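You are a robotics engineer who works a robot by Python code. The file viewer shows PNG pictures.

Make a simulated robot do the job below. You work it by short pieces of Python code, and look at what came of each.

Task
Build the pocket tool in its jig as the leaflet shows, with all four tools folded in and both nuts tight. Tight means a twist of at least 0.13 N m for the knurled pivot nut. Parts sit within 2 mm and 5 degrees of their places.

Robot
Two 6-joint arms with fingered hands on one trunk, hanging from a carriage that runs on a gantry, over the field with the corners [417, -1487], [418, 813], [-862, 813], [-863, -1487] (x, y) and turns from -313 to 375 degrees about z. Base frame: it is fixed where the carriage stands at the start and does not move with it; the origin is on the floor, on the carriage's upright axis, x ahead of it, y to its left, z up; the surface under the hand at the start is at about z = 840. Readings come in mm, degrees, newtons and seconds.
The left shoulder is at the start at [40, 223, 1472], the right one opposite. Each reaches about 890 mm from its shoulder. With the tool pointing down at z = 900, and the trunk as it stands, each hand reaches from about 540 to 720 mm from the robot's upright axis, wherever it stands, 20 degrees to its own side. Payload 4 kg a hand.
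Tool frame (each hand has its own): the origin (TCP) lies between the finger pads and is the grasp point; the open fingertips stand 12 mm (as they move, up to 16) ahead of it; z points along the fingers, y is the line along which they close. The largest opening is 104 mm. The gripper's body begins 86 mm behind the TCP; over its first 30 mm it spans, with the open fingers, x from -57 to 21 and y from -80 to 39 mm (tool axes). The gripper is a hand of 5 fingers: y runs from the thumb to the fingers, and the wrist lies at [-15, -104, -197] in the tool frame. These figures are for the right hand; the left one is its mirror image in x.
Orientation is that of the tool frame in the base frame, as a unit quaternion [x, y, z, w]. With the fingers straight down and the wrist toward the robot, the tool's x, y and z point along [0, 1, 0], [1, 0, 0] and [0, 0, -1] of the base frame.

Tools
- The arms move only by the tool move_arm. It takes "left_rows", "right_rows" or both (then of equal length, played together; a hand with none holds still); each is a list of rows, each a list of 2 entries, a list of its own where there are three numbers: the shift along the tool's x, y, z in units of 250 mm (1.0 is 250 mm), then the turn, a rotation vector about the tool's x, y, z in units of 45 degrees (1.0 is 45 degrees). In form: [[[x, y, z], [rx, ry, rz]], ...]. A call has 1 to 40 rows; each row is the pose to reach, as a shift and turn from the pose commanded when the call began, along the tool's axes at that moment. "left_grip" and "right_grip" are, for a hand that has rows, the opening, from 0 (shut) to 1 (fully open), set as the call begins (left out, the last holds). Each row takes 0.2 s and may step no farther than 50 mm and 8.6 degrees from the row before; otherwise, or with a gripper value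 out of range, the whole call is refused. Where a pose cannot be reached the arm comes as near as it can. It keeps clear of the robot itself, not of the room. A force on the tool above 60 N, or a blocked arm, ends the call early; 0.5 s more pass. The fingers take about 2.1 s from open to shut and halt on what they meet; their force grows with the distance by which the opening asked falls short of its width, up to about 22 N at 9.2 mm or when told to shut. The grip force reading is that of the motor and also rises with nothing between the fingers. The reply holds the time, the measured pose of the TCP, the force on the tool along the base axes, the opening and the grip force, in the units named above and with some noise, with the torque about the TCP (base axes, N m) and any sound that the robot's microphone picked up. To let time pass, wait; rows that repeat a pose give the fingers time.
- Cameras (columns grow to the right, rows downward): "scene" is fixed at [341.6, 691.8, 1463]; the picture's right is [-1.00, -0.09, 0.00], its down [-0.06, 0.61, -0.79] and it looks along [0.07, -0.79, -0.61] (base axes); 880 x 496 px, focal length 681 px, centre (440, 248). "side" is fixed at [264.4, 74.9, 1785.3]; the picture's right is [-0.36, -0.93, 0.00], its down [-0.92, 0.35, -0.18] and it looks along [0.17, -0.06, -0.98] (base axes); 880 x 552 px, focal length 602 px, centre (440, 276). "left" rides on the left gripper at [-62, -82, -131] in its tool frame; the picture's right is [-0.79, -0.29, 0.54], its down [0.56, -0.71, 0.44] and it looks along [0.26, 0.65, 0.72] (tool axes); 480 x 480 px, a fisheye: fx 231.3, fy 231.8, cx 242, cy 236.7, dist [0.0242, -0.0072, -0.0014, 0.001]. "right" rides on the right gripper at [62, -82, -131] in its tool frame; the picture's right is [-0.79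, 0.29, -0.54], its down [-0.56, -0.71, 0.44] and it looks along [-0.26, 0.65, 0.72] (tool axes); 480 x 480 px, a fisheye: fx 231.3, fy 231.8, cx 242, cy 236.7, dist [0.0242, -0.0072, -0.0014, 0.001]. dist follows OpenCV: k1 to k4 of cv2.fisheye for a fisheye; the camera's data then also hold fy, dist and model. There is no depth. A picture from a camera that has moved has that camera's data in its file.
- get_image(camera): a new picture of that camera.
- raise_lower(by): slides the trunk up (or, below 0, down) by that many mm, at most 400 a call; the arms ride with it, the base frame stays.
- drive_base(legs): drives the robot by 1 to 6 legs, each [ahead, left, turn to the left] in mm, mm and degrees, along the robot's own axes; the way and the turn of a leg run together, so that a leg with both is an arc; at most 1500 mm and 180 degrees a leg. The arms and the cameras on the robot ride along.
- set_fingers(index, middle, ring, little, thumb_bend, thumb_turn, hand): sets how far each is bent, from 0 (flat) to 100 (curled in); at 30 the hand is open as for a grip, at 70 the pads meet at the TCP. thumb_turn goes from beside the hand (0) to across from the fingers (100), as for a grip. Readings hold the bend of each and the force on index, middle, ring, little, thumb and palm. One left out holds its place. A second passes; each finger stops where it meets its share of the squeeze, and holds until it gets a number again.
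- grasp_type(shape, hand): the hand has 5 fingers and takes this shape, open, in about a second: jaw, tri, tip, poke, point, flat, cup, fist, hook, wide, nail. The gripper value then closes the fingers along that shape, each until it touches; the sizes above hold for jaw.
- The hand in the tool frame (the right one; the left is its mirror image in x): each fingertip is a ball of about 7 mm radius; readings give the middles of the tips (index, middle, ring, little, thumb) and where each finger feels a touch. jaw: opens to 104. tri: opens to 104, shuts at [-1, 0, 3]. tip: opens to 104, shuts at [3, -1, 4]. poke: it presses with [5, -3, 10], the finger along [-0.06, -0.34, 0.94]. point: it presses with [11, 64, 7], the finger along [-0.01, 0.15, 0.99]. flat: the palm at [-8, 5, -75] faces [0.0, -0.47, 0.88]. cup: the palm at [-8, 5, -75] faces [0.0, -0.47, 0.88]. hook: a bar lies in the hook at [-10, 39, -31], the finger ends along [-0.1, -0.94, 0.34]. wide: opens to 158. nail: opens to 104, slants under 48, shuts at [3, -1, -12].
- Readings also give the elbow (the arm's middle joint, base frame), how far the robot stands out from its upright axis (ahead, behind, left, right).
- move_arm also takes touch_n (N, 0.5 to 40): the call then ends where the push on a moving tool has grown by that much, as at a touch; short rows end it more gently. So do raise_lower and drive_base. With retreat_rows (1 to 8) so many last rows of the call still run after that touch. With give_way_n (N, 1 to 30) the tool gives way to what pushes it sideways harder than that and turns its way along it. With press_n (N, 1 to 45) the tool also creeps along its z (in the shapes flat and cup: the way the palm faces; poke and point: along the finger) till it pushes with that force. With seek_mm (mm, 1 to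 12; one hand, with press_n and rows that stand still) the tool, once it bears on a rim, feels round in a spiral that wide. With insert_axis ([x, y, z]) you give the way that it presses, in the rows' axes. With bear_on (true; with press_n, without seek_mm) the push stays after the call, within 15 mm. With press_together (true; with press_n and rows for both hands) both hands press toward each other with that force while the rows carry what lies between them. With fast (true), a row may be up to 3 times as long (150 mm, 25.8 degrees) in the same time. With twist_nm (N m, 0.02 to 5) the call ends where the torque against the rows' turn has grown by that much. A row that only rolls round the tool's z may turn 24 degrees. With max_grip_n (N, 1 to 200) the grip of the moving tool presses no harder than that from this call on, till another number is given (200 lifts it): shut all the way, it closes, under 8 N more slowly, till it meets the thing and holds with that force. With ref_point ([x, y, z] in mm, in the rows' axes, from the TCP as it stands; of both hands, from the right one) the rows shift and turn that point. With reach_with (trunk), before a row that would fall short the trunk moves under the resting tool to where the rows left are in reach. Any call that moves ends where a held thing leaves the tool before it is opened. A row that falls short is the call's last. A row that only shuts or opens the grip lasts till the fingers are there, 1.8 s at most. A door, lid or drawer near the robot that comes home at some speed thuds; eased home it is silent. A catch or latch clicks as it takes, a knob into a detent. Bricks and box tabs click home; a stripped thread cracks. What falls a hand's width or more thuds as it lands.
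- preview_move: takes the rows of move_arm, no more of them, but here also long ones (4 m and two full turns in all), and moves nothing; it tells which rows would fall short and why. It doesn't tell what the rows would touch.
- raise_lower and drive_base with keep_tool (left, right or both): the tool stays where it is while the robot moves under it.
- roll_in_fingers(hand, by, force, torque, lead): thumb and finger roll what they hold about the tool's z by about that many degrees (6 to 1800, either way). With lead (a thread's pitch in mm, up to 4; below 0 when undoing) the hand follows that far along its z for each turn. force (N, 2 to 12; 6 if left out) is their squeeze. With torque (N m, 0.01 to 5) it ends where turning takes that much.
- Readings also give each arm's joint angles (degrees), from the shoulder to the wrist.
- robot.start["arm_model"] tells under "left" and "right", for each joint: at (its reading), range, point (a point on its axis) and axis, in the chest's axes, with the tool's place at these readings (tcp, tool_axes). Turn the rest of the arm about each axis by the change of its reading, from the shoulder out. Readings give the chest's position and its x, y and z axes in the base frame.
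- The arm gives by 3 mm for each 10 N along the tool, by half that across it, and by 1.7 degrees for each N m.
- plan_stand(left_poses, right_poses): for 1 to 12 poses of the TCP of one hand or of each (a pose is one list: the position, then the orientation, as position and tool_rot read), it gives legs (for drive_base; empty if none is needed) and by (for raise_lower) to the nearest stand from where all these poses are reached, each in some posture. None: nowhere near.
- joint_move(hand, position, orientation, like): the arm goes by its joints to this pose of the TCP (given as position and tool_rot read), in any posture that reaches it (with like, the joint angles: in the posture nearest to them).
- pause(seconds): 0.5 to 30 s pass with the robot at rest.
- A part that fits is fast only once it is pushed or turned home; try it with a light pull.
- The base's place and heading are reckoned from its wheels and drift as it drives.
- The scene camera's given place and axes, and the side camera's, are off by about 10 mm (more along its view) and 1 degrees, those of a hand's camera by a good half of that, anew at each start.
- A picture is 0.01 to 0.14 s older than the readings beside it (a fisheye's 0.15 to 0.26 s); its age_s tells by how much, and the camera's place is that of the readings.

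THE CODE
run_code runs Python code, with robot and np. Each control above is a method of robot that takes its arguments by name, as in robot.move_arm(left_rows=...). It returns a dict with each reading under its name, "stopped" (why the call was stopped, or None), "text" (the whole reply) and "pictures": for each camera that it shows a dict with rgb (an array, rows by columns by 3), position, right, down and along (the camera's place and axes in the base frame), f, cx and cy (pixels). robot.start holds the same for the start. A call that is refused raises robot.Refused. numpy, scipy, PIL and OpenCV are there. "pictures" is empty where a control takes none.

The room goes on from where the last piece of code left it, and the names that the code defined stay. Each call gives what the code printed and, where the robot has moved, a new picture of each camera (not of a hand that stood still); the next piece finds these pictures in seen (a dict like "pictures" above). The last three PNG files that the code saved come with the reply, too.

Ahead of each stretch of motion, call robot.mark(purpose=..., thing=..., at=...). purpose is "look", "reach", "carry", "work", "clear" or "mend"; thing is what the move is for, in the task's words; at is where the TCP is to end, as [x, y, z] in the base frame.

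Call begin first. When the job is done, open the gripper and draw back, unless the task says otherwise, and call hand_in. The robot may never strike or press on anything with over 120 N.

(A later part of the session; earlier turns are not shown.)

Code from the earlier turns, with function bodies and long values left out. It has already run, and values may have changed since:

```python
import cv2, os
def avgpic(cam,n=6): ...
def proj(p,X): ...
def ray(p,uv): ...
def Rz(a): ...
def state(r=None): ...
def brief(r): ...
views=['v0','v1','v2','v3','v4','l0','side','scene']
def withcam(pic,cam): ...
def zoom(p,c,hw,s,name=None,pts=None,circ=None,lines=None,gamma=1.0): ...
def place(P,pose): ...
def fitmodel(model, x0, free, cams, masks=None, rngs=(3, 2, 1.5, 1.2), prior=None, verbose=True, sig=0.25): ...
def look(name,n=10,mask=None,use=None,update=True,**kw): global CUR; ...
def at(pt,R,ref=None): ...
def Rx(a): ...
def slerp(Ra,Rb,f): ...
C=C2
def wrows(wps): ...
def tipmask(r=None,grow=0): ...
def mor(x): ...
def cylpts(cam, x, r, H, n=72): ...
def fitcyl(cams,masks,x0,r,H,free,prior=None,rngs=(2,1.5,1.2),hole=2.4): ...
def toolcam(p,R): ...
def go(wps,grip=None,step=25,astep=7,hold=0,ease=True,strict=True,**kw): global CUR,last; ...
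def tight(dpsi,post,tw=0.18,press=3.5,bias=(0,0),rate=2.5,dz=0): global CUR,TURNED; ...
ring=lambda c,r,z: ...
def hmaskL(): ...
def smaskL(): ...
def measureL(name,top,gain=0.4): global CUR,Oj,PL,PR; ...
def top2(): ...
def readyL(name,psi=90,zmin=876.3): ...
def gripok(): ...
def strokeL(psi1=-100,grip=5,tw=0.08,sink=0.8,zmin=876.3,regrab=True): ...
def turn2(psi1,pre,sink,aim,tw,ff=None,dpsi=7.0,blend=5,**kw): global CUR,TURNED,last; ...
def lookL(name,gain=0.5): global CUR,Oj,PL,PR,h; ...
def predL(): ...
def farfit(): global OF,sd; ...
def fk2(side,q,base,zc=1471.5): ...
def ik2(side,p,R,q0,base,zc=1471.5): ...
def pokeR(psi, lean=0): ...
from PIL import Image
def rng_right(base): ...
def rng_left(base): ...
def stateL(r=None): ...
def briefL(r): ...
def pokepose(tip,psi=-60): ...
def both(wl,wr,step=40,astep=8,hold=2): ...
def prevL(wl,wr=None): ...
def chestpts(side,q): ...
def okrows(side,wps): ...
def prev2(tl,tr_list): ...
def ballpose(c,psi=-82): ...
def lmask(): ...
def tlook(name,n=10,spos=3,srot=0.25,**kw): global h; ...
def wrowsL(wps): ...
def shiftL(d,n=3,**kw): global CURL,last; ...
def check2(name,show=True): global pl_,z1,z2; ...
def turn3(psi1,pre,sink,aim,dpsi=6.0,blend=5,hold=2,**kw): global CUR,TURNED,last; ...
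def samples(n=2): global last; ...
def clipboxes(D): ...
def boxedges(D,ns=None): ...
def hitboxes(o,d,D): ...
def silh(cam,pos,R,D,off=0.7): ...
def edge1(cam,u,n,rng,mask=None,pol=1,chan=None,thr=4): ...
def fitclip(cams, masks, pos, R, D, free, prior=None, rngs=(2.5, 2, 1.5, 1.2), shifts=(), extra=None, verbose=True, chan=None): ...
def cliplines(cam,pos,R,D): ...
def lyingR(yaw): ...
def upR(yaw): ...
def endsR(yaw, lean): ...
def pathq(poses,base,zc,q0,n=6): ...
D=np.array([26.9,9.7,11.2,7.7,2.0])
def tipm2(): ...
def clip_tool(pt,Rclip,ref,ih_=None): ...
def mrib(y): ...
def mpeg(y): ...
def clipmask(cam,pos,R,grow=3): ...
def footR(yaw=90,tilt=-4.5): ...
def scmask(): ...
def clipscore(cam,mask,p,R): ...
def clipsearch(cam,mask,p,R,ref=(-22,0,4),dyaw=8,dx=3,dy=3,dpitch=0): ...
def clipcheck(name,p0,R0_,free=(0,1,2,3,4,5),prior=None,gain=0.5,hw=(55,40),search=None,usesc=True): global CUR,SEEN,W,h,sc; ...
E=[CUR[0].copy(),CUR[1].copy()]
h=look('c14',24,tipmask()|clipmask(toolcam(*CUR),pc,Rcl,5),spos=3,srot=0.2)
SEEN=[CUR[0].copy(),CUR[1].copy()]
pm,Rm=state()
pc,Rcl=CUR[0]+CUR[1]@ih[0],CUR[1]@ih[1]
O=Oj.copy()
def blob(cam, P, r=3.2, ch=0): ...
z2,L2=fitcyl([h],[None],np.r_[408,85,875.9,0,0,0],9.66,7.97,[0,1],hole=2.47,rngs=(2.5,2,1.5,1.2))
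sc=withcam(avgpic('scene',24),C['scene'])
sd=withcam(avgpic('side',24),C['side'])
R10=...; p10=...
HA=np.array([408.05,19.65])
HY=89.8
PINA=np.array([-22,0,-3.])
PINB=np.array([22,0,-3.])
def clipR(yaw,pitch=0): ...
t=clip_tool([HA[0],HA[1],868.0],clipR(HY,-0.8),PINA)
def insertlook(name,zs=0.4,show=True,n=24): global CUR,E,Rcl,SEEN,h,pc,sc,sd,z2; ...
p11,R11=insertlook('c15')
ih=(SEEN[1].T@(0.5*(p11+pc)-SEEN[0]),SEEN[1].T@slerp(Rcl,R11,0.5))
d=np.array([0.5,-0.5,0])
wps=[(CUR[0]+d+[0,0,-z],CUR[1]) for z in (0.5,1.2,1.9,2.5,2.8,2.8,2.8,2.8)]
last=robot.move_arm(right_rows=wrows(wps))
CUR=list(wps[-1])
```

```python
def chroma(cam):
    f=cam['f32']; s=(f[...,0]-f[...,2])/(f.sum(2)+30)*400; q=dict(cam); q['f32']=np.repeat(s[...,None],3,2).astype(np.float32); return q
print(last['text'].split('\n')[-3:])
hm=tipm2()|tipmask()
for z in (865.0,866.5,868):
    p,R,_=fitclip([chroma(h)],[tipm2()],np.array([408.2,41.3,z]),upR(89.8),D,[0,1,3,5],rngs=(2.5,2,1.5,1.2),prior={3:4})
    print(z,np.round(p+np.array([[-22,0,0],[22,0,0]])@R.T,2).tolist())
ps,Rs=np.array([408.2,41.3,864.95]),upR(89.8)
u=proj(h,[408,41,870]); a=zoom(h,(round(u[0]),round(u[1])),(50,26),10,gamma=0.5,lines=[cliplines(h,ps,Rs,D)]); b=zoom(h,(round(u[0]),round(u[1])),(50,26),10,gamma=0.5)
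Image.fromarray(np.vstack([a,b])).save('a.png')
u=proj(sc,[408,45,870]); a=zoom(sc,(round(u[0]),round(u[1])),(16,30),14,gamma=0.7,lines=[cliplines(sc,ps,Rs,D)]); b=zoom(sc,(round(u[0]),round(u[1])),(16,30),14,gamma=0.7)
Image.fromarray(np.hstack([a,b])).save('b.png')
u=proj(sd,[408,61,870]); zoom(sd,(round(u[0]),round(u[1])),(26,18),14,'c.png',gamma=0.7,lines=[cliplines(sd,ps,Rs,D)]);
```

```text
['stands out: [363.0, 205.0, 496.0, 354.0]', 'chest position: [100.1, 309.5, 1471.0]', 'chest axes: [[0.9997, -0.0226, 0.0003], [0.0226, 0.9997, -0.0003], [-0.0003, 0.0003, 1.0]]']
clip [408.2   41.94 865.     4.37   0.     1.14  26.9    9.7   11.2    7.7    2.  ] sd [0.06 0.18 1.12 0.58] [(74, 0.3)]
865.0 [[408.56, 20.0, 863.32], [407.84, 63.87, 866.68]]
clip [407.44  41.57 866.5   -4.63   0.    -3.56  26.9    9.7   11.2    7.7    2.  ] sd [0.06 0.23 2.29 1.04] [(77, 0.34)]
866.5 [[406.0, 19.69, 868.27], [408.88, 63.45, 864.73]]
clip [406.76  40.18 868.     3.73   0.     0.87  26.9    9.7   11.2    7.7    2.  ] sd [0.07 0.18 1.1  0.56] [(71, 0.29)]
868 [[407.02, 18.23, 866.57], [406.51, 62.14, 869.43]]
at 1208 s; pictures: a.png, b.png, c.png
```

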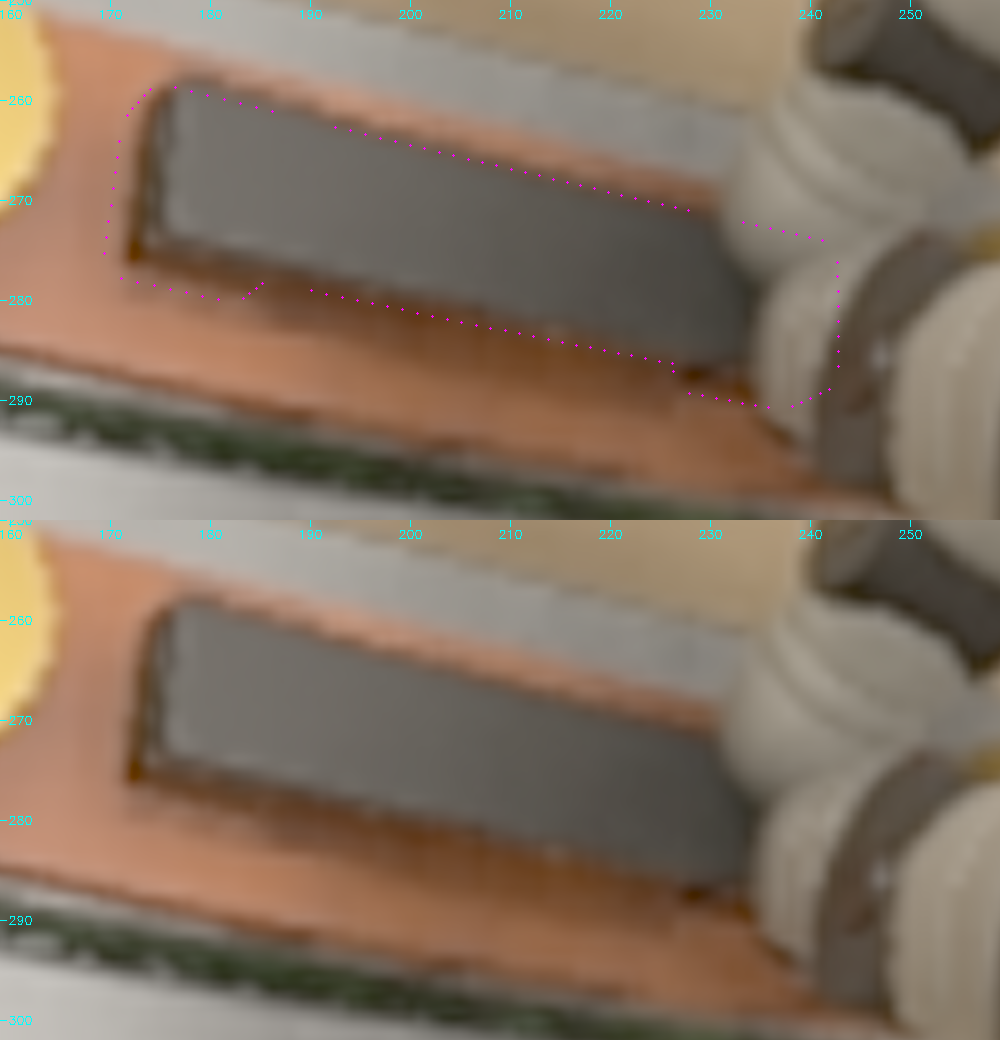

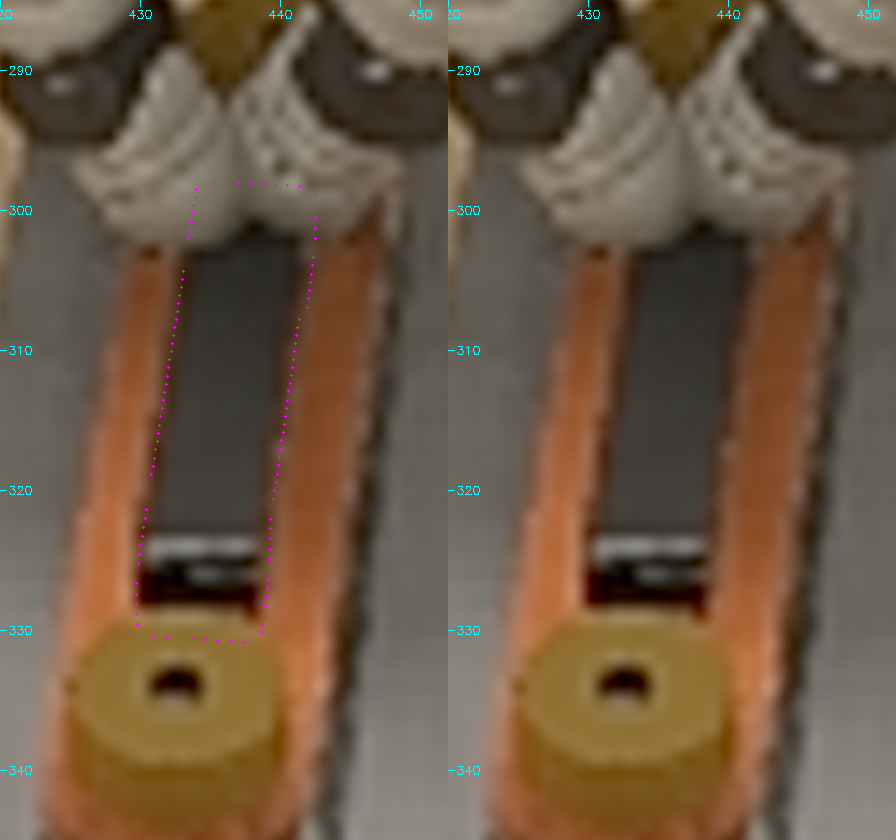

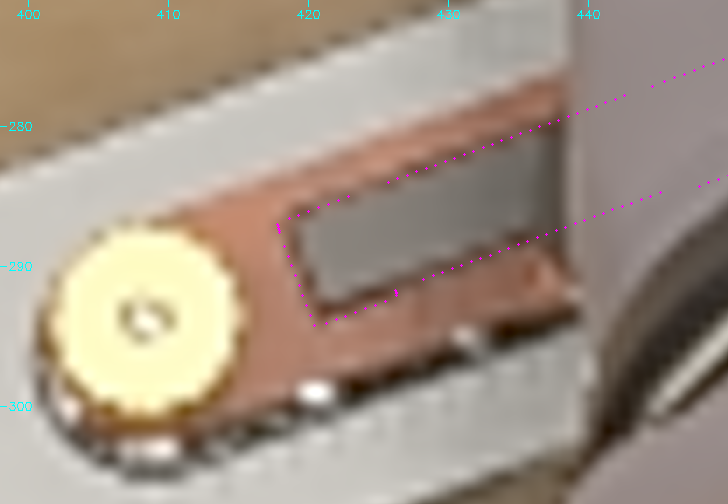

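```python
CUR[0]=CUR[0]+np.array([0.5,-0.8,0.0]); PS=np.array([2.7,0.1,2.0])
g=CUR[0]+CUR[1]@PS; Rp=CUR[1]; print(g)
robot.mark(purpose='reach',thing='black clip (far foot, to press it home)',at=at([408.2,61,886.5],Rp,ref=PS)[0].tolist())
wps=[at([g[0],g[1]+1,884],Rp,ref=PS),at([408.4,32,889],Rp,ref=PS),at([408.2,54,889],Rp,ref=PS),at([408.2,61,887],Rp,ref=PS)]
go(wps,step=11,hold=2,max_grip_n=22); print(last['right_fingertips'][0],last['right_fingertips'][4])
E=[CUR[0].copy(),CUR[1].copy()]
h=look('c18',20,tipmask()|clipmask(toolcam(*CUR),ps,Rs,6),spos=3,srot=0.2,search=False); SEEN=[CUR[0].copy(),CUR[1].copy()]; CUR=[E[0]+0.6*(SEEN[0]-E[0]),slerp(E[1],SEEN[1],0.6)]
W=SEEN[0]+(np.array(last['right_fingertips'])[[0,4]]+[0,1,0])@SEEN[1].T; print(W)
sc=withcam(avgpic('scene',16),C['scene'])
u=proj(h,[408,50,870]); zoom(h,(round(u[0]),round(u[1])),(60,34),8,'a.png',gamma=0.5,lines=[cliplines(h,ps,Rs,D)],circ=[(W[0],7),(W[1],8)])
u=proj(sc,[408,45,875]); zoom(sc,(round(u[0]),round(u[1])),(26,36),12,'b.png',gamma=0.7,lines=[cliplines(sc,ps,Rs,D)],circ=[(W[0],7),(W[1],8)]);
```

```text
[408.73  17.61 873.41]
t 1209.1 pos [407.7  39.1 894.6] rpy [ -0.48  -0.5  -21.19] F [-0.2, -14.5, 7.5]  T [-0.1, -0.01, -0.05] w 2.5 gf 21.6 ff [29.7, 0.0, 0.0, 0.0, 18.2, 0.0] stopped None
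   tips [6.1, 3.2, 3.0] [-7.6, -2.4, -0.3] q [-27.4, -9.8, 0.0, 108.0, -23.5, -45.3, 23.7]
   >> right hand out of reach, approached as far as the arm can: row 5 (row 5: the arm would meet the robot's body; short by 7.0 mm and 0.0 degrees)
   >> right joints allow a turn about the tool's z of: [0.0, -150.0]
[6.1, 3.2, 3.0] [-7.6, -2.4, -0.3]
loc d [ 1.68 -0.38  0.21  0.07 -0.01  0.09] sd [0.36 0.45 0.32] n 399 med 0.16 tool [408.38  38.17 895.04] [ -0.68  -0.24 -21.14]
   seen - expected [  1.25 -20.35   6.04] [-0.81 -0.19  0.18]
[[414.5   42.31 891.99]
 [404.34  31.59 895.43]]
at 1209 s; pictures: scene, right, side, a.png, b.png
```

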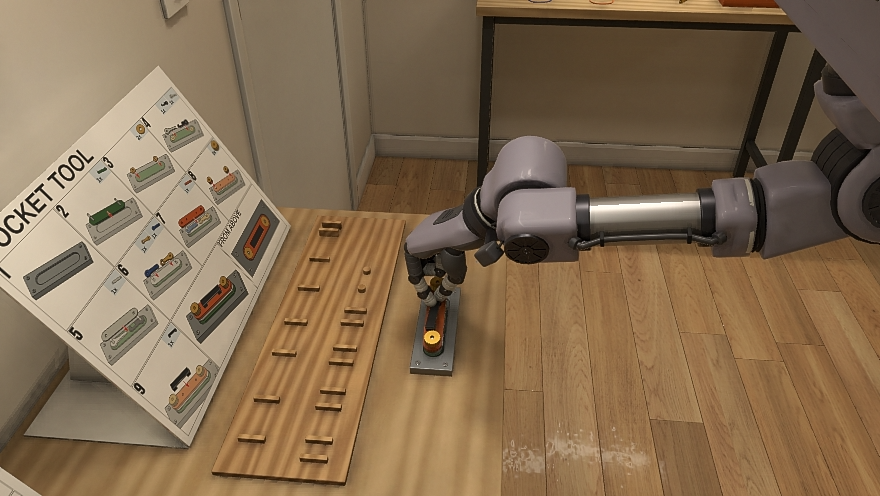

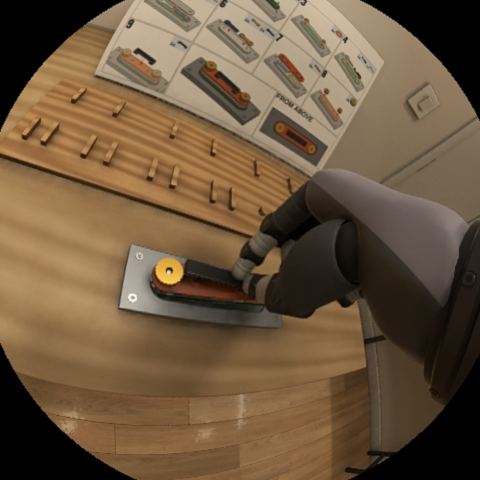

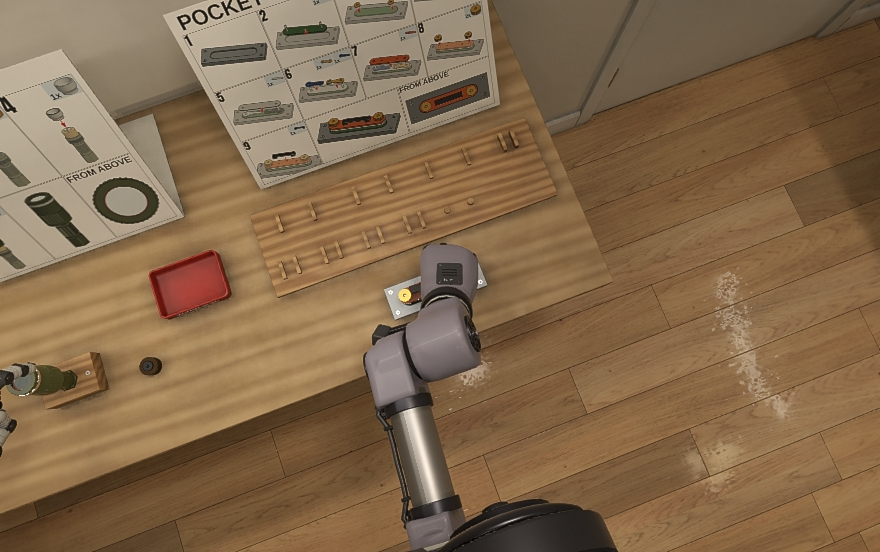

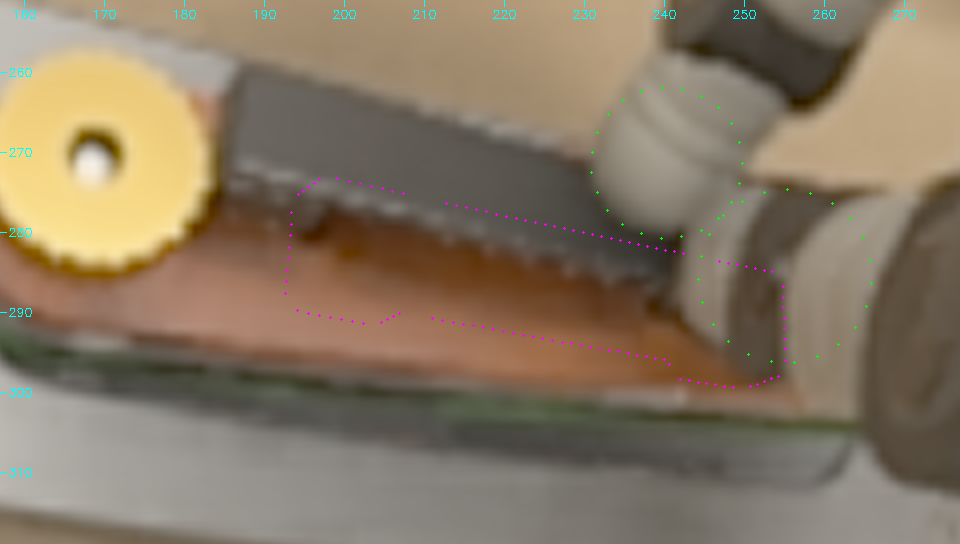

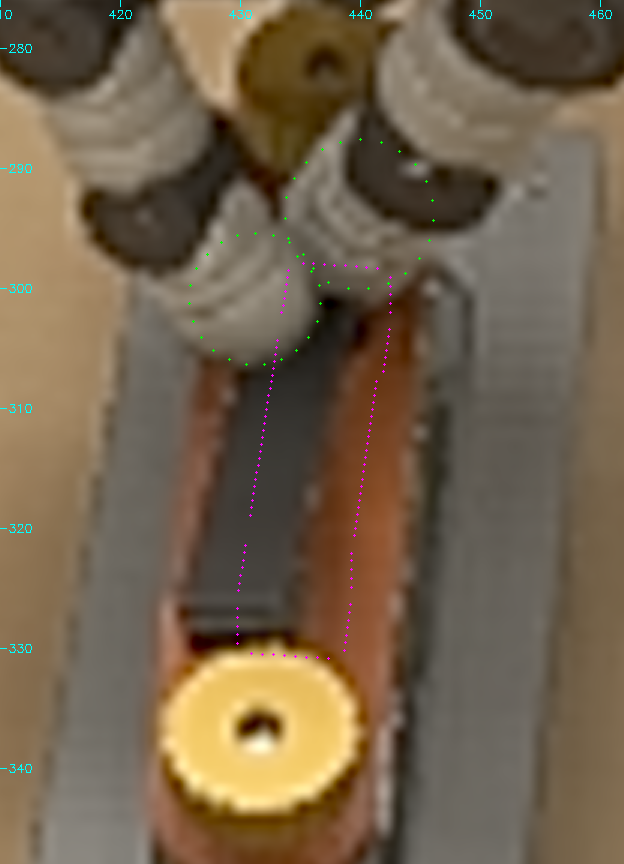

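```python
print(last['text'])
sd=withcam(avgpic('side',16),C['side'])
u=proj(h,[408,41,870]); zoom(h,(round(u[0]),round(u[1])),(85,50),6,'a.png',gamma=0.5)
u=proj(sc,[408,41,875]); zoom(sc,(round(u[0]),round(u[1])),(36,56),8,'b.png',gamma=0.6)
u=proj(sd,[408,61,870]); zoom(sd,(round(u[0]),round(u[1])),(45,30),10,'c.png',gamma=0.7);
```

```text
time: 1209.1
left_position: [426.7, 574.7, 1036.9]
left_tool_rot: [0.832, 0.525, 0.068, 0.164]
left_ft_force: [0.2, 0.0, -0.5]
left_wrist_torque: [-0.02, 0.0, 0.0]
left_grip_width: 48.5
left_grasp_force: 0.0
left_shape: fingers
left_bend: [44.0, 93.0, 95.0, 96.0, 100.0, 100.0]
left_finger forces: [0.1, 0.0, 0.1, 0.2, 0.0, 0.1]
left_fingertips: [[-9.7, 38.5, 4.8], [9.8, -3.9, -47.7], [26.2, -6.5, -54.5], [42.1, -8.8, -61.7], [-6.5, -3.2, -41.6]]
left_joint angles: [-43.0, 34.9, 0.0, 133.8, 31.1, -28.6, -3.5]
left_elbow: [-19.2, 733.7, 1242.0]
right_position: [407.7, 39.1, 894.6]
right_tool_rot: [0.825, 0.565, -0.001, 0.006]
right_ft_force: [-0.2, -14.5, 7.5]
right_wrist_torque: [-0.1, -0.01, -0.05]
right_grip_width: 2.5
right_grasp_force: 21.6
right_shape: tip
right_bend: [71.0, 100.0, 100.0, 100.0, 70.0, 100.0]
right_finger forces: [29.7, 0.0, 0.0, 0.0, 18.2, 0.0]
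right_fingertips: [[6.1, 3.2, 3.0], [-10.3, -2.9, -58.2], [-26.5, -3.5, -64.7], [-43.3, -7.4, -70.4], [-7.6, -2.4, -0.3]]
right_touch: [[3.3, 4.4, 8.6], -, -, -, [-5.2, -3.9, 7.4]]
right_joint angles: [-27.4, -9.8, 0.0, 108.0, -23.5, -45.3, 23.7]
right_elbow: [7.3, 144.5, 1156.4]
right hand out of reach, approached as far as the arm can: row 5 (row 5: the arm would meet the robot's body; short by 7.0 mm and 0.0 degrees)
right joints allow a turn about the tool's z of: [0.0, -150.0]
trunk travel left (down, up): [-724.0, 76.0]
robot x, y, heading: [100.3, 310.4, -1.3]
stands out: [363.0, 205.0, 494.0, 328.0]
chest position: [100.3, 307.6, 1471.9]
chest axes: [[0.9997, -0.0227, 0.0004], [0.0227, 0.9997, -0.0024], [-0.0003, 0.0024, 1.0]]
at 1209 s; pictures: a.png, b.png, c.png
```

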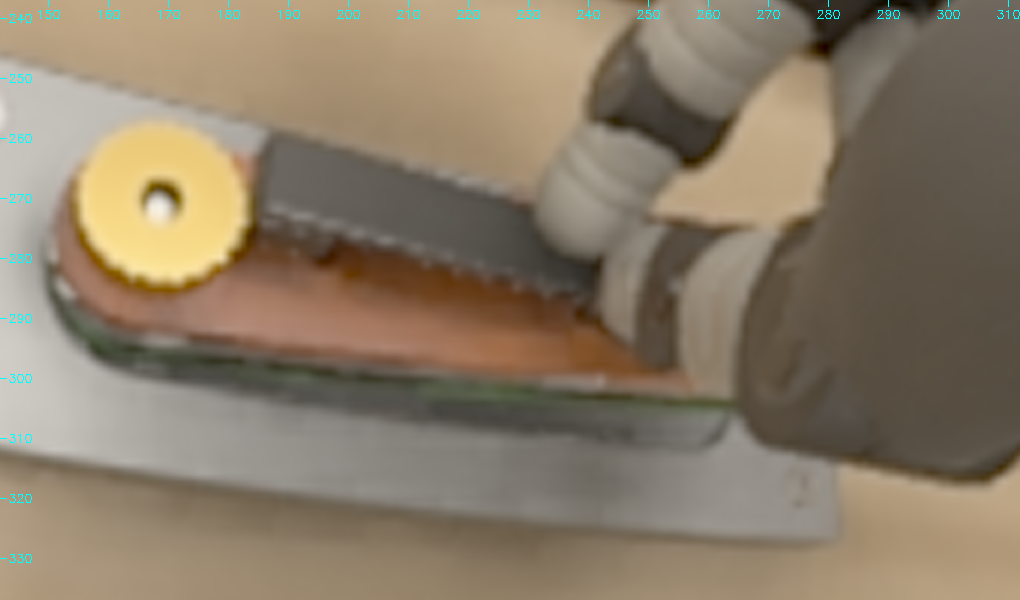

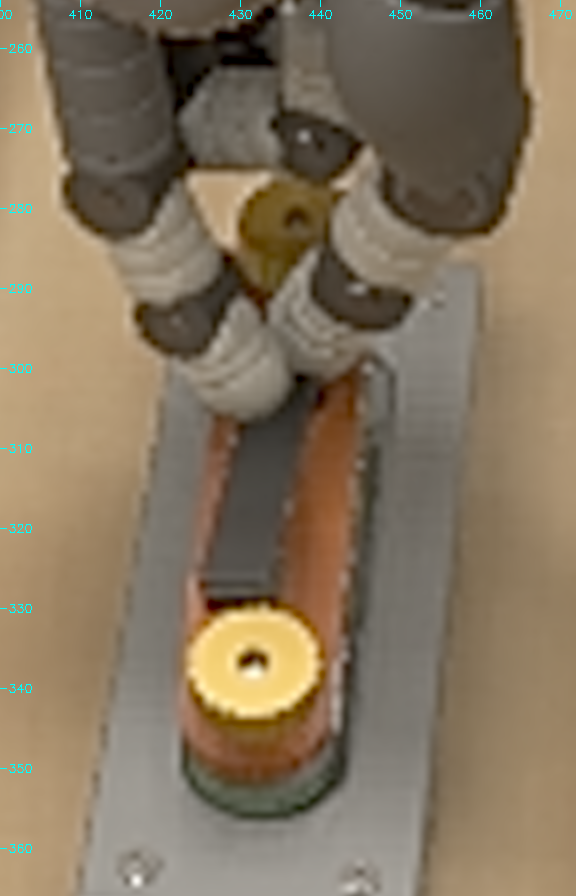

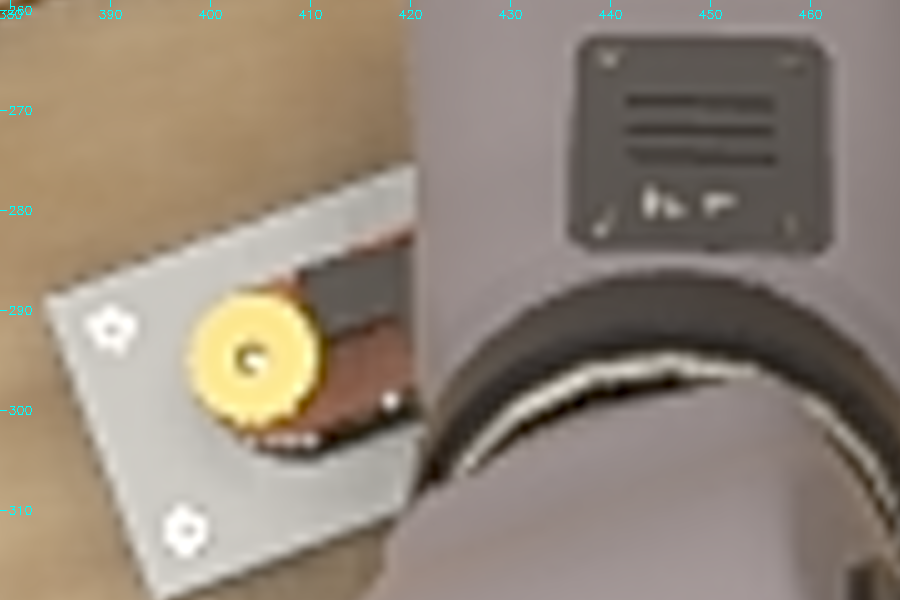

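```python
def tri2(c1,u1,c2,u2):
    A=np.zeros((3,3)); b=np.zeros(3)
    for c,u in ((c1,u1),(c2,u2)):
        d=ray(c,np.array(u,float)); M=np.eye(3)-np.outer(d,d); A+=M; b+=M@c['position']
    return np.linalg.solve(A,b)
n2=tri2(h,(168.6,270.6),sc,(431.7,336.7)); print('nut2 top',n2, tri2(h,(168.6,270.6),sd,(404.3,295)))
z2,L2=fitcyl([h,sc,sd],[None]*3,np.r_[n2,90,-10,0],9.66,7.97,[0,1,2,4,5],hole=2.47,rngs=(2,1.5,1.2))
d=ray(sc,np.array([437.0,281.3])); s=np.linspace(700,1000,3001); P=sc['position']+s[:,None]*d; k=np.argmin(np.abs(np.linalg.norm(P-z2[:3],axis=1)-88)+(P[:,1]>z2[1])*100); n1=P[k]; print('nut1 top',n1,'pitch',np.degrees(np.arctan2(n1[2]-z2[2],z2[1]-n1[1])),'yaw',np.degrees(np.arctan2(z2[1]-n1[1],z2[0]-n1[0])))
cf=tri2(h,(186.6,266),sc,(430,327.3)); print('clip far top end',cf)
pc0=cf-clipR(85,-10)@[26.9,0,7.7]
pq,Rq,_=fitclip([chroma(h),sc],[tipm2(),scmask()],pc0,clipR(85,-10),D,[0,1,2,3,4,5],rngs=(2.5,2,1.5,1.2),prior={0:2,1:2,2:2,3:5,4:8,5:5})
print(pq+np.array([PINA,PINB])@Rq.T,Rq,(W-pq)@Rq)
u=proj(h,[408,41,870]); zoom(h,(round(u[0]),round(u[1])),(70,40),7,'a.png',gamma=0.5,lines=[cliplines(h,pq,Rq,D),L2[0]])
u=proj(sc,[408,41,875]); zoom(sc,(round(u[0]),round(u[1])),(26,46),10,'b.png',gamma=0.6,lines=[cliplines(sc,pq,Rq,D),L2[1]]);
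```

```text
nut2 top [408.77  92.03 877.51] [408.82  91.9  876.84]
cyl [408.89  91.89 877.57  90.   -11.74  -0.83   9.66   7.97   2.47] sd [0.05 0.06 0.12 0.78 0.67] [(117, 0.09), (121, 0.17), (126, 0.17)]
nut1 top [410.66   5.46 894.04] pitch 10.786618934481396 yaw 91.1699415329966
clip far top end [412.33  81.46 883.45]
clip [409.89  53.93 881.72   1.36   0.13  -2.06  26.9    9.7   11.2    7.7    2.  ] sd [0.29 0.18 0.44 1.09 1.87 0.67] [(67, 0.37), (67, 0.39)]
[[407.16  31.9  882.07]
 [412.47  75.07 875.44]] [[ 0.12 -0.99  0.02]
 [ 0.98  0.12  0.15]
 [-0.15  0.    0.99]] [[-12.39  -5.96   8.53]
 [-24.65   2.83  10.1 ]]
at 1209 s; pictures: a.png, b.png
```

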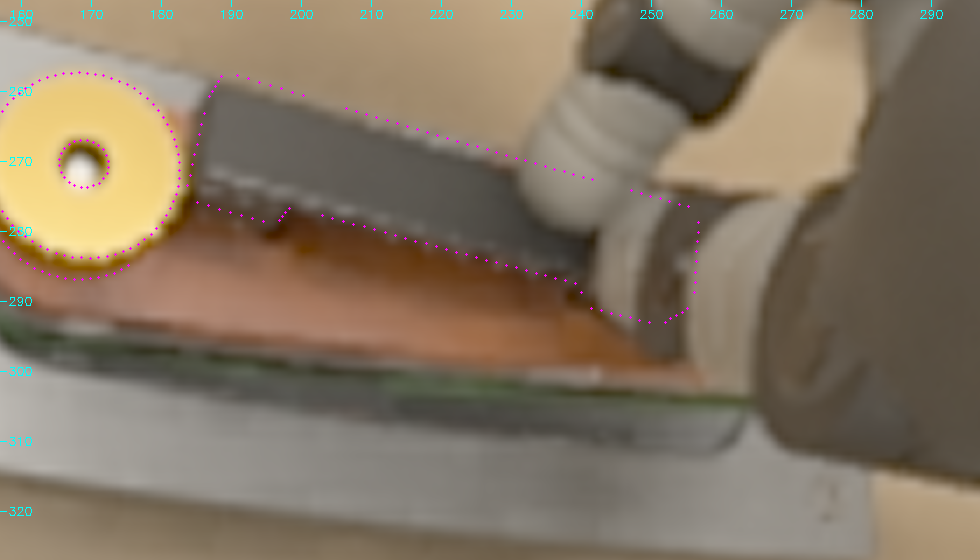

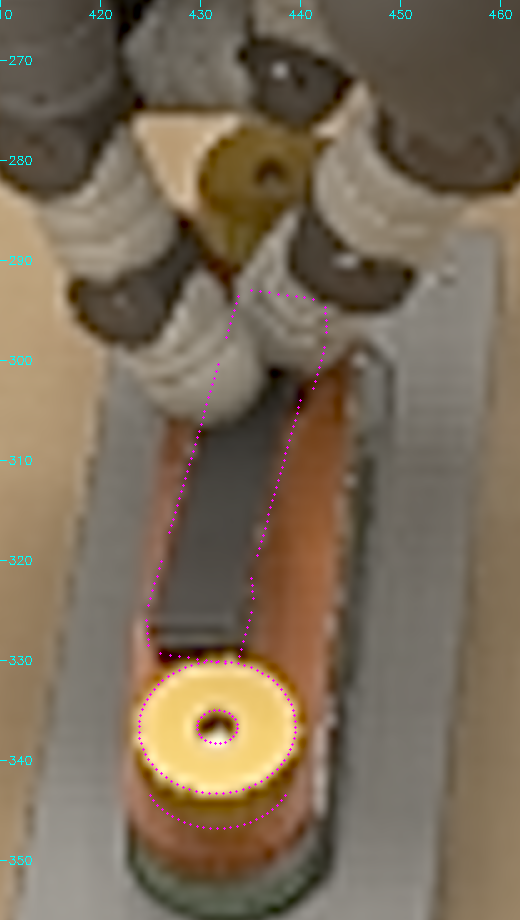

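```python
robot.mark(purpose='mend',thing='pocket tool (let it sink back into the jig) and black clip',at=[407,24,892])
CUR=[np.array([408.0,45.5,892.0]),Rp]
wps=[(CUR[0]+[-0.9*min(1,(k+1)/3),-d,0],Rp) for k,d in enumerate((1.5,3.5,5.5,7.5,9.0,10.0,10.0,10.0))]
last=robot.move_arm(right_rows=wrows(wps)); brief(last); CUR=list(wps[-1]); print(last['right_fingertips'][0],last['right_fingertips'][4],last['right_touch'],last['chest position'])
pm,Rm=state(); CUR=[pm+[0.4,-0.3,0],Rm]
def views(name,c=(408,41,872)):
    global h,sc,sd,SEEN,W,CUR
    E=[CUR[0].copy(),CUR[1].copy()]; m=np.zeros((480,480),np.uint8); cam=toolcam(*CUR)
    P=np.array([[x,y,z] for x in (394,424) for y in (-16,102) for z in (851,890)]); cv2.fillConvexPoly(m,cv2.convexHull(np.round(proj(cam,P)).astype(np.int32)),1)
    h=look(name,16,tipmask()|(m>0),spos=3,srot=0.2,search=4); SEEN=[CUR[0].copy(),CUR[1].copy()]; CUR=E
    W=SEEN[0]+(np.array(last['right_fingertips'])[[0,4]]+[0,1,0])@SEEN[1].T; print('tips',W)
    sc=withcam(avgpic('scene',16),C['scene']); sd=withcam(avgpic('side',16),C['side'])
    u=proj(h,c); zoom(h,(round(u[0]),round(u[1])),(80,45),6,'a.png',gamma=0.5)
    u=proj(sc,c); zoom(sc,(round(u[0]),round(u[1])),(32,52),8,'b.png',gamma=0.6)
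    u=proj(sd,np.array(c)+[0,10,0]); zoom(sd,(round(u[0]),round(u[1])),(45,28),10,'c.png',gamma=0.7)
views('c19')
```

```text
t 1210.8 pos [406.5  38.4 889.2] rpy [  0.22   0.12 -21.19] F [0.2, 0.7, 0.0]  T [-0.04, -0.02, -0.01] w 0.0 gf 10.0 ff [0.0, 0.0, 0.0, 0.1, 0.0, 0.1] stopped stopped in row 7 (right hand): the held thing left the tool; the commanded pose is now the measured one
   tips [4.8, -1.1, 1.7] [-3.7, 2.0, 0.0] q [-27.5, -8.3, 0.0, 107.5, -21.9, -45.1, 24.4]
   >> right joints allow a turn about the tool's z of: [0.0, -150.0]
   >> stopped in row 7 (right hand): the held thing left the tool; the commanded pose is now the measured one
Traceback (most recent call last):
  File "code498", line 4, in <module>
    last=robot.move_arm(right_rows=wrows(wps)); brief(last); CUR=list(wps[-1]); print(last['right_fingertips'][0],last['right_fingertips'][4],last['right_touch'],last['chest position'])
                                                                                                                                              ~~~~^^^^^^^^^^^^^^^
KeyError: 'right_touch'
at 1211 s; pictures: scene, right, side
```

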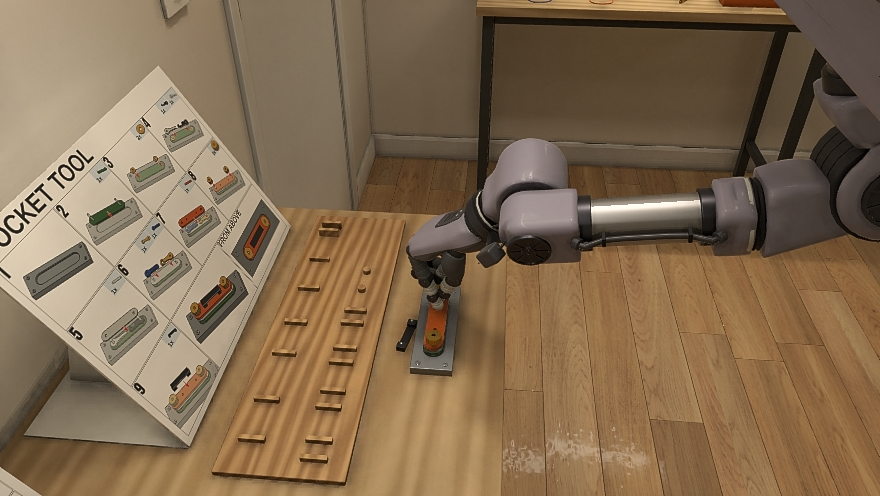

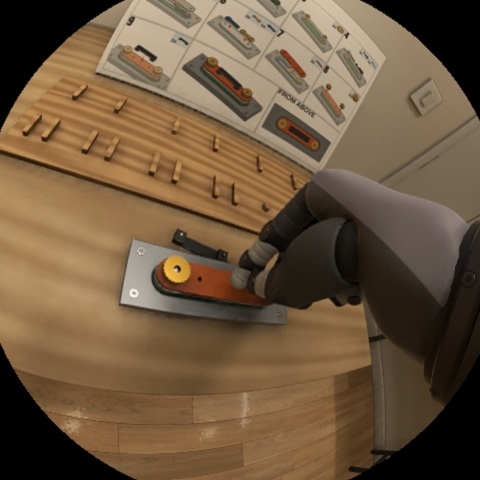

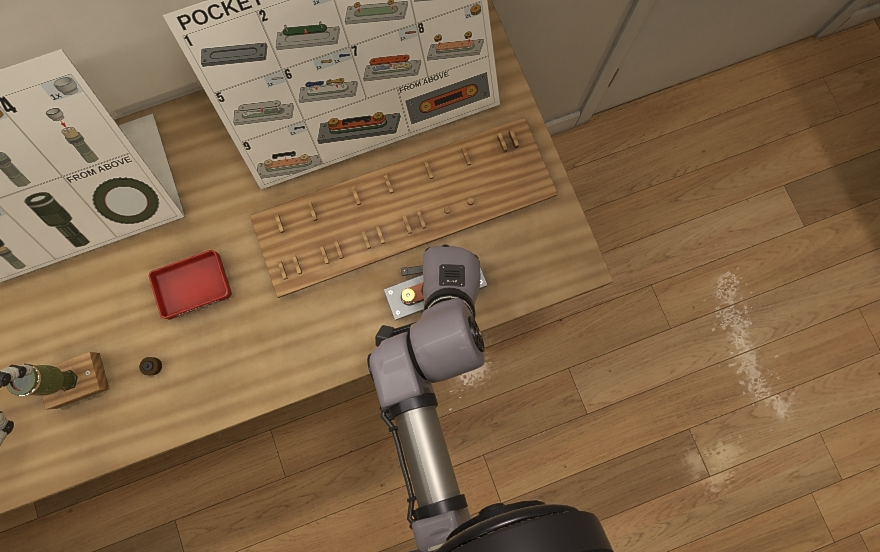

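```python
pm,Rm=state(); CUR=[pm+[0.4,-0.3,0],Rm]
def views(name,c=(408,41,872)):
    global h,sc,sd,SEEN,W,CUR
    E=[CUR[0].copy(),CUR[1].copy()]; m=np.zeros((480,480),np.uint8); cam=toolcam(*CUR)
    P=np.array([[x,y,z] for x in (394,424) for y in (-16,102) for z in (851,880)]); cv2.fillConvexPoly(m,cv2.convexHull(np.round(proj(cam,P)).astype(np.int32)),1)
    h=look(name,16,tipmask()|(m>0),spos=3,srot=0.2,search=4); SEEN=[CUR[0].copy(),CUR[1].copy()]; CUR=E
    W=SEEN[0]+(np.array(last['right_fingertips'])[[0,4]]+[0,1,0])@SEEN[1].T; print('tips',W)
    sc=withcam(avgpic('scene',16),C['scene']); sd=withcam(avgpic('side',16),C['side'])
    u=proj(h,c); zoom(h,(round(u[0]),round(u[1])),(75,55),7,'a.png',gamma=0.5)
    u=proj(sc,c); zoom(sc,(round(u[0]),round(u[1])),(42,45),10,'b.png',gamma=0.6)
    u=proj(sd,np.array(c)+[0,10,0]); zoom(sd,(round(u[0]),round(u[1])),(40,30),11,'c.png',gamma=0.7)
views('c19',(425,50,860))
z2,L2=fitcyl([h,sc,sd],[None]*3,np.r_[408.2,85.5,875.9,90,0,0],9.66,7.97,[0,1,2,4,5],hole=2.47,rngs=(2,1.5,1.2))
```

```text
loc d [-0.58 -0.69  1.05 -0.03 -0.11 -0.01] sd [0.38 0.5  0.38] n 358 med 0.16 tool [405.85  37.44 889.29] [  0.05   0.06 -21.22]
   seen - expected [-1.05 -0.66  0.09] [-0.19  0.   -0.03]
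tips [[407.49  41.96 887.6 ]
 [407.31  32.91 889.29]]
cyl [407.72  86.82 875.91  90.    -0.28  -1.3    9.66   7.97   2.47] sd [0.06 0.06 0.12 0.62 0.69] [(120, 0.11), (119, 0.19), (120, 0.25)]
at 1219 s; pictures: a.png, b.png, c.png
```

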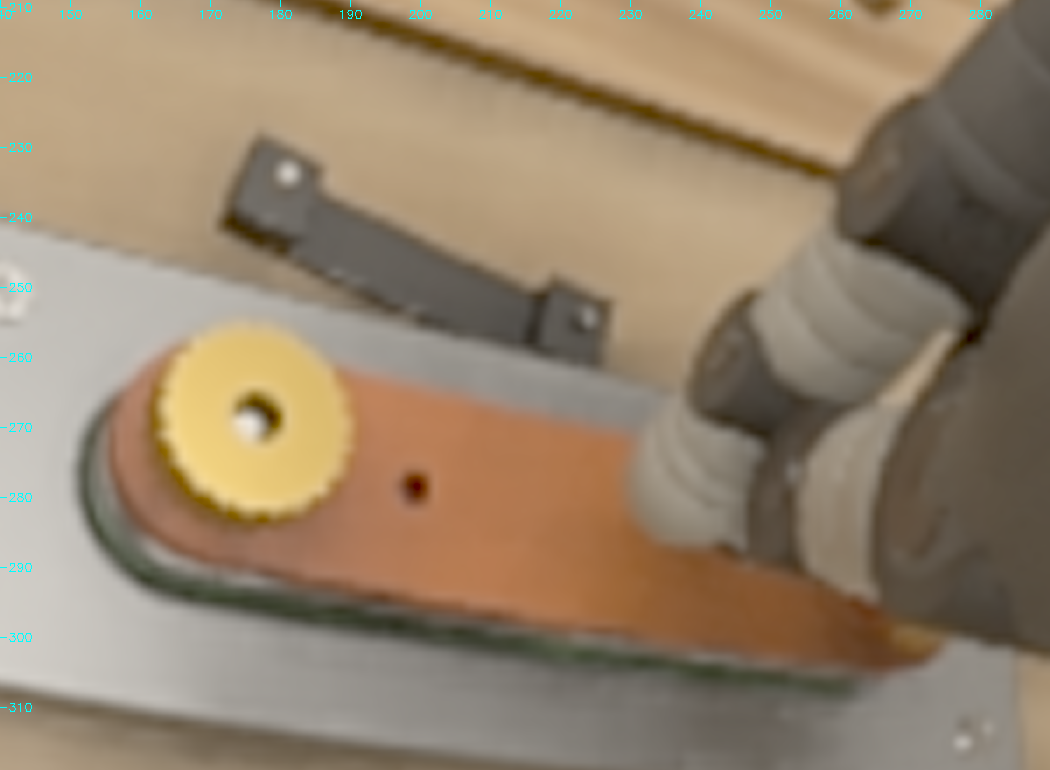

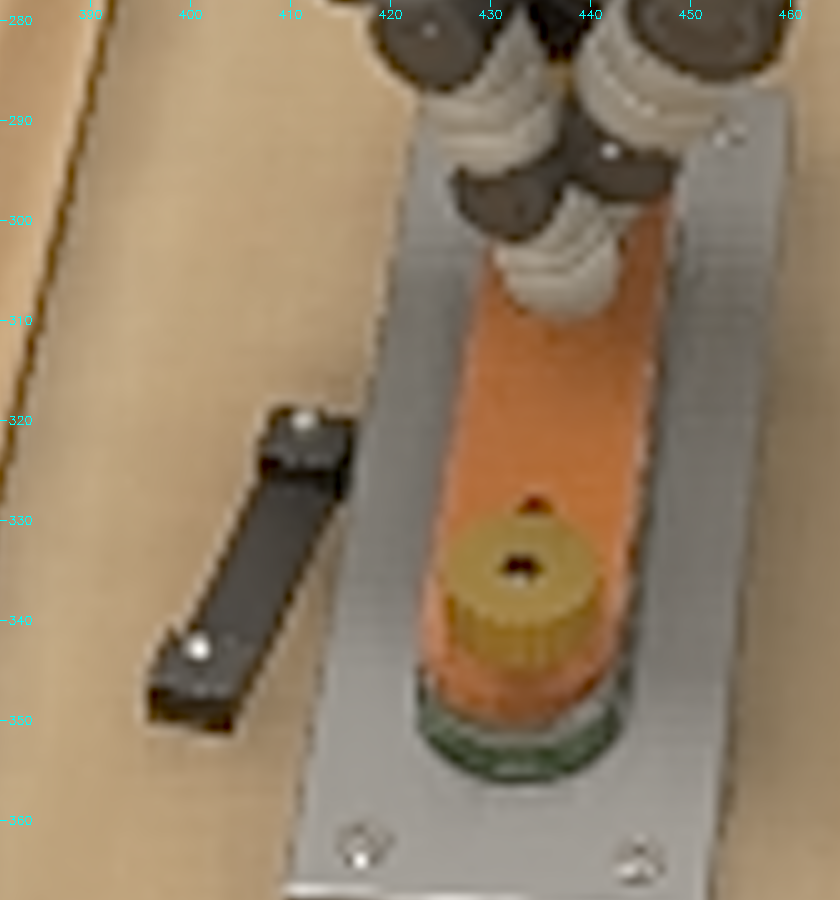

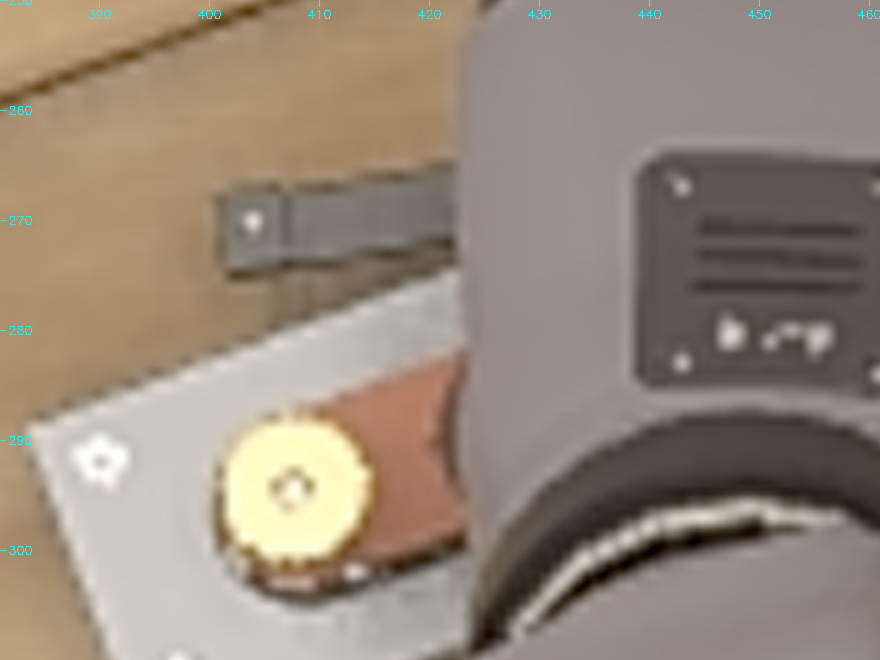

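```python
pa=tri2(h,(181,233.7),sc,(400.7,342.8)); pb=tri2(h,(223.8,254.3),sc,(411.4,320.2)); print('pin tips',pa,pb,tri2(h,(181,233.7),sd,(404,270)),np.linalg.norm(pa-pb))
def backR(yaw): return upR(yaw)@np.diag([1,-1,-1.])
yw=np.degrees(np.arctan2(*(pa-pb)[[1,0]])); c0=np.r_[(pa+pb)[:2]/2,848.4]
mj=np.zeros((480,480),np.uint8); cv2.fillConvexPoly(mj,cv2.convexHull(np.round(proj(h,np.array([[x,y,850.3] for x in (382,434.5) for y in (-36,120)]+[[434.5,y,850.3] for y in range(-30,120,10)]))).astype(np.int32)),1)
ms=np.zeros((552,880),np.uint8); ms[:,422:]=1
pk_,Rk,Dk=fitclip([h,sc,sd],[(mj>0)|tipmask(),None,ms>0],c0,backR(yw),D,[0,1,2,5,6,7,8,9,10],rngs=(2,1.5,1.2),shifts=(1,2),extra=lambda p,R,D:[(p[2]-D[3]-840.7)/0.4])
print(pk_,np.degrees(np.arctan2(Rk[1,0],Rk[0,0])),Dk); print('end corners',[np.round(pk_+Rk@[u,w,0],1).tolist() for u in (-27,27) for w in (-5.6,5.6)])
u=proj(h,pk_); zoom(h,(round(u[0]),round(u[1])),(40,26),12,'a.png',gamma=0.6,lines=[cliplines(h,pk_,Rk,Dk)],pts=[pk_+Rk@PINA,pk_+Rk@PINB])
u=proj(sc,pk_); zoom(sc,(round(u[0]),round(u[1])),(20,24),16,'b.png',gamma=0.6,lines=[cliplines(sc,pk_,Rk,Dk)],pts=[pk_+Rk@PINA,pk_+Rk@PINB]);
nm=np.zeros((480,480),np.uint8); u=proj(h,np.r_[z2[:2],872.]); cv2.circle(nm,(int(u[0]),int(u[1])),17,1,-1)
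O2=O.copy(); O2[1]=42.8; O2=fitmodel(mor,O2,[0,1,3],[h],[tipmask()|tipm2()|(nm>0)],rngs=(2,1.5,1.2)); print(place(np.array([[-44,0],[44,0]]),O2))
```

```text
pin tips [450.18  79.57 850.67] [441.99  35.94 849.8 ] [451.19  78.92 848.83] 44.391474212272485
clip [445.95  57.71 847.4    0.     0.    -0.35  26.98   9.83  11.79   6.75   0.97   0.05  -0.1   -0.08   0.03] sd [0.25 0.22 0.53 0.19 0.15 0.19 0.19 0.42 0.44 0.17 0.16 0.13 0.15] [(76, 0.12), (112, 0.13), (71, 0.33)]
[445.95  57.71 847.4 ] 79.02306770998413 [26.98  9.83 11.79  6.75  0.97]
end corners [[435.3, 32.3, 847.4], [446.3, 30.1, 847.4], [445.6, 85.3, 847.4], [456.6, 83.1, 847.4]]
fit [407.77  42.9  864.95  89.46   0.     0.    88.14  11.96] sd [0.09 0.09 0.2 ] [(95, 0.14)]
[[407.36  -1.09 864.95]
 [408.18  86.9  864.95]]
at 1219 s; pictures: a.png, b.png
```

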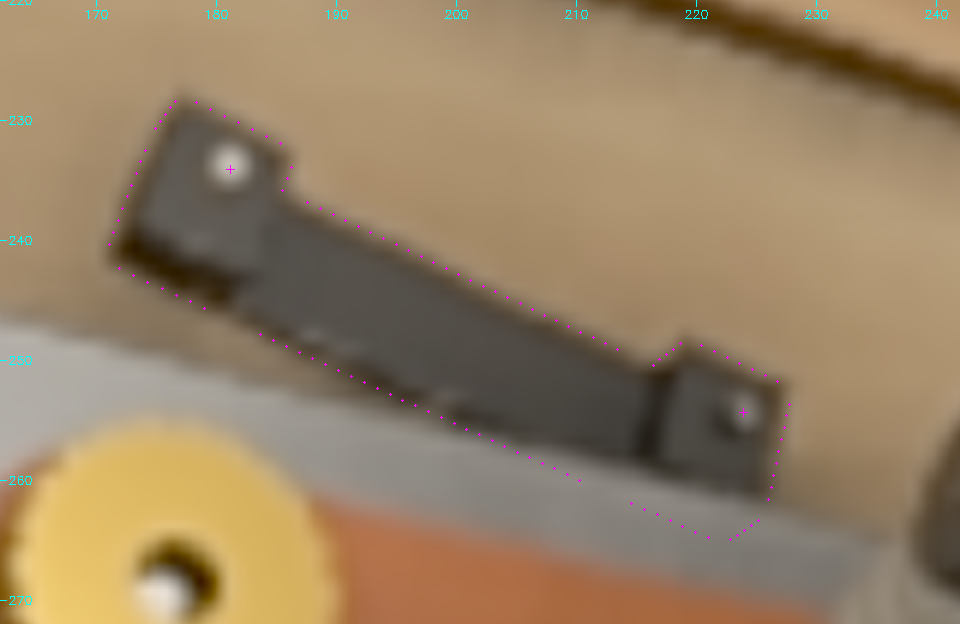

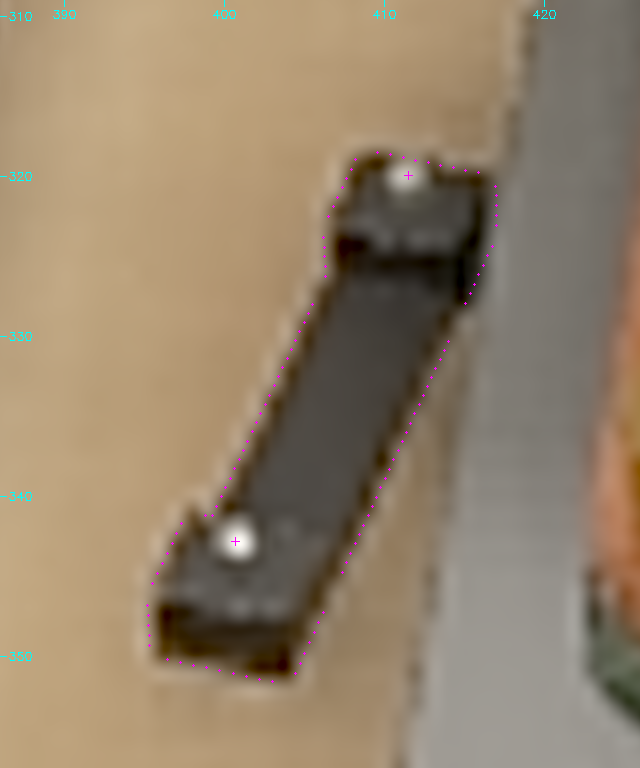

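```python
from PIL import Image
sc=withcam(avgpic('scene',16),C['scene']); sd=withcam(avgpic('side',16),C['side'])
p=robot.get_image(camera='right'); 
pic=p['pictures']['right'] if 'pictures' in p else p
Image.fromarray(np.array(pic['rgb']).astype(np.uint8)).resize((960,960),Image.LANCZOS).save('a.png')
u=proj(sc,np.array([440,50,860])); zoom(sc,(round(u[0]),round(u[1])),(80,60),6,'b.png',gamma=0.7)
u=proj(sd,np.array([480,0,860])); zoom(sd,(round(u[0]),round(u[1])),(150,110),3,'c.png',gamma=0.7)
```

```text
at 1224 s; pictures: a.png, b.png, c.png
```

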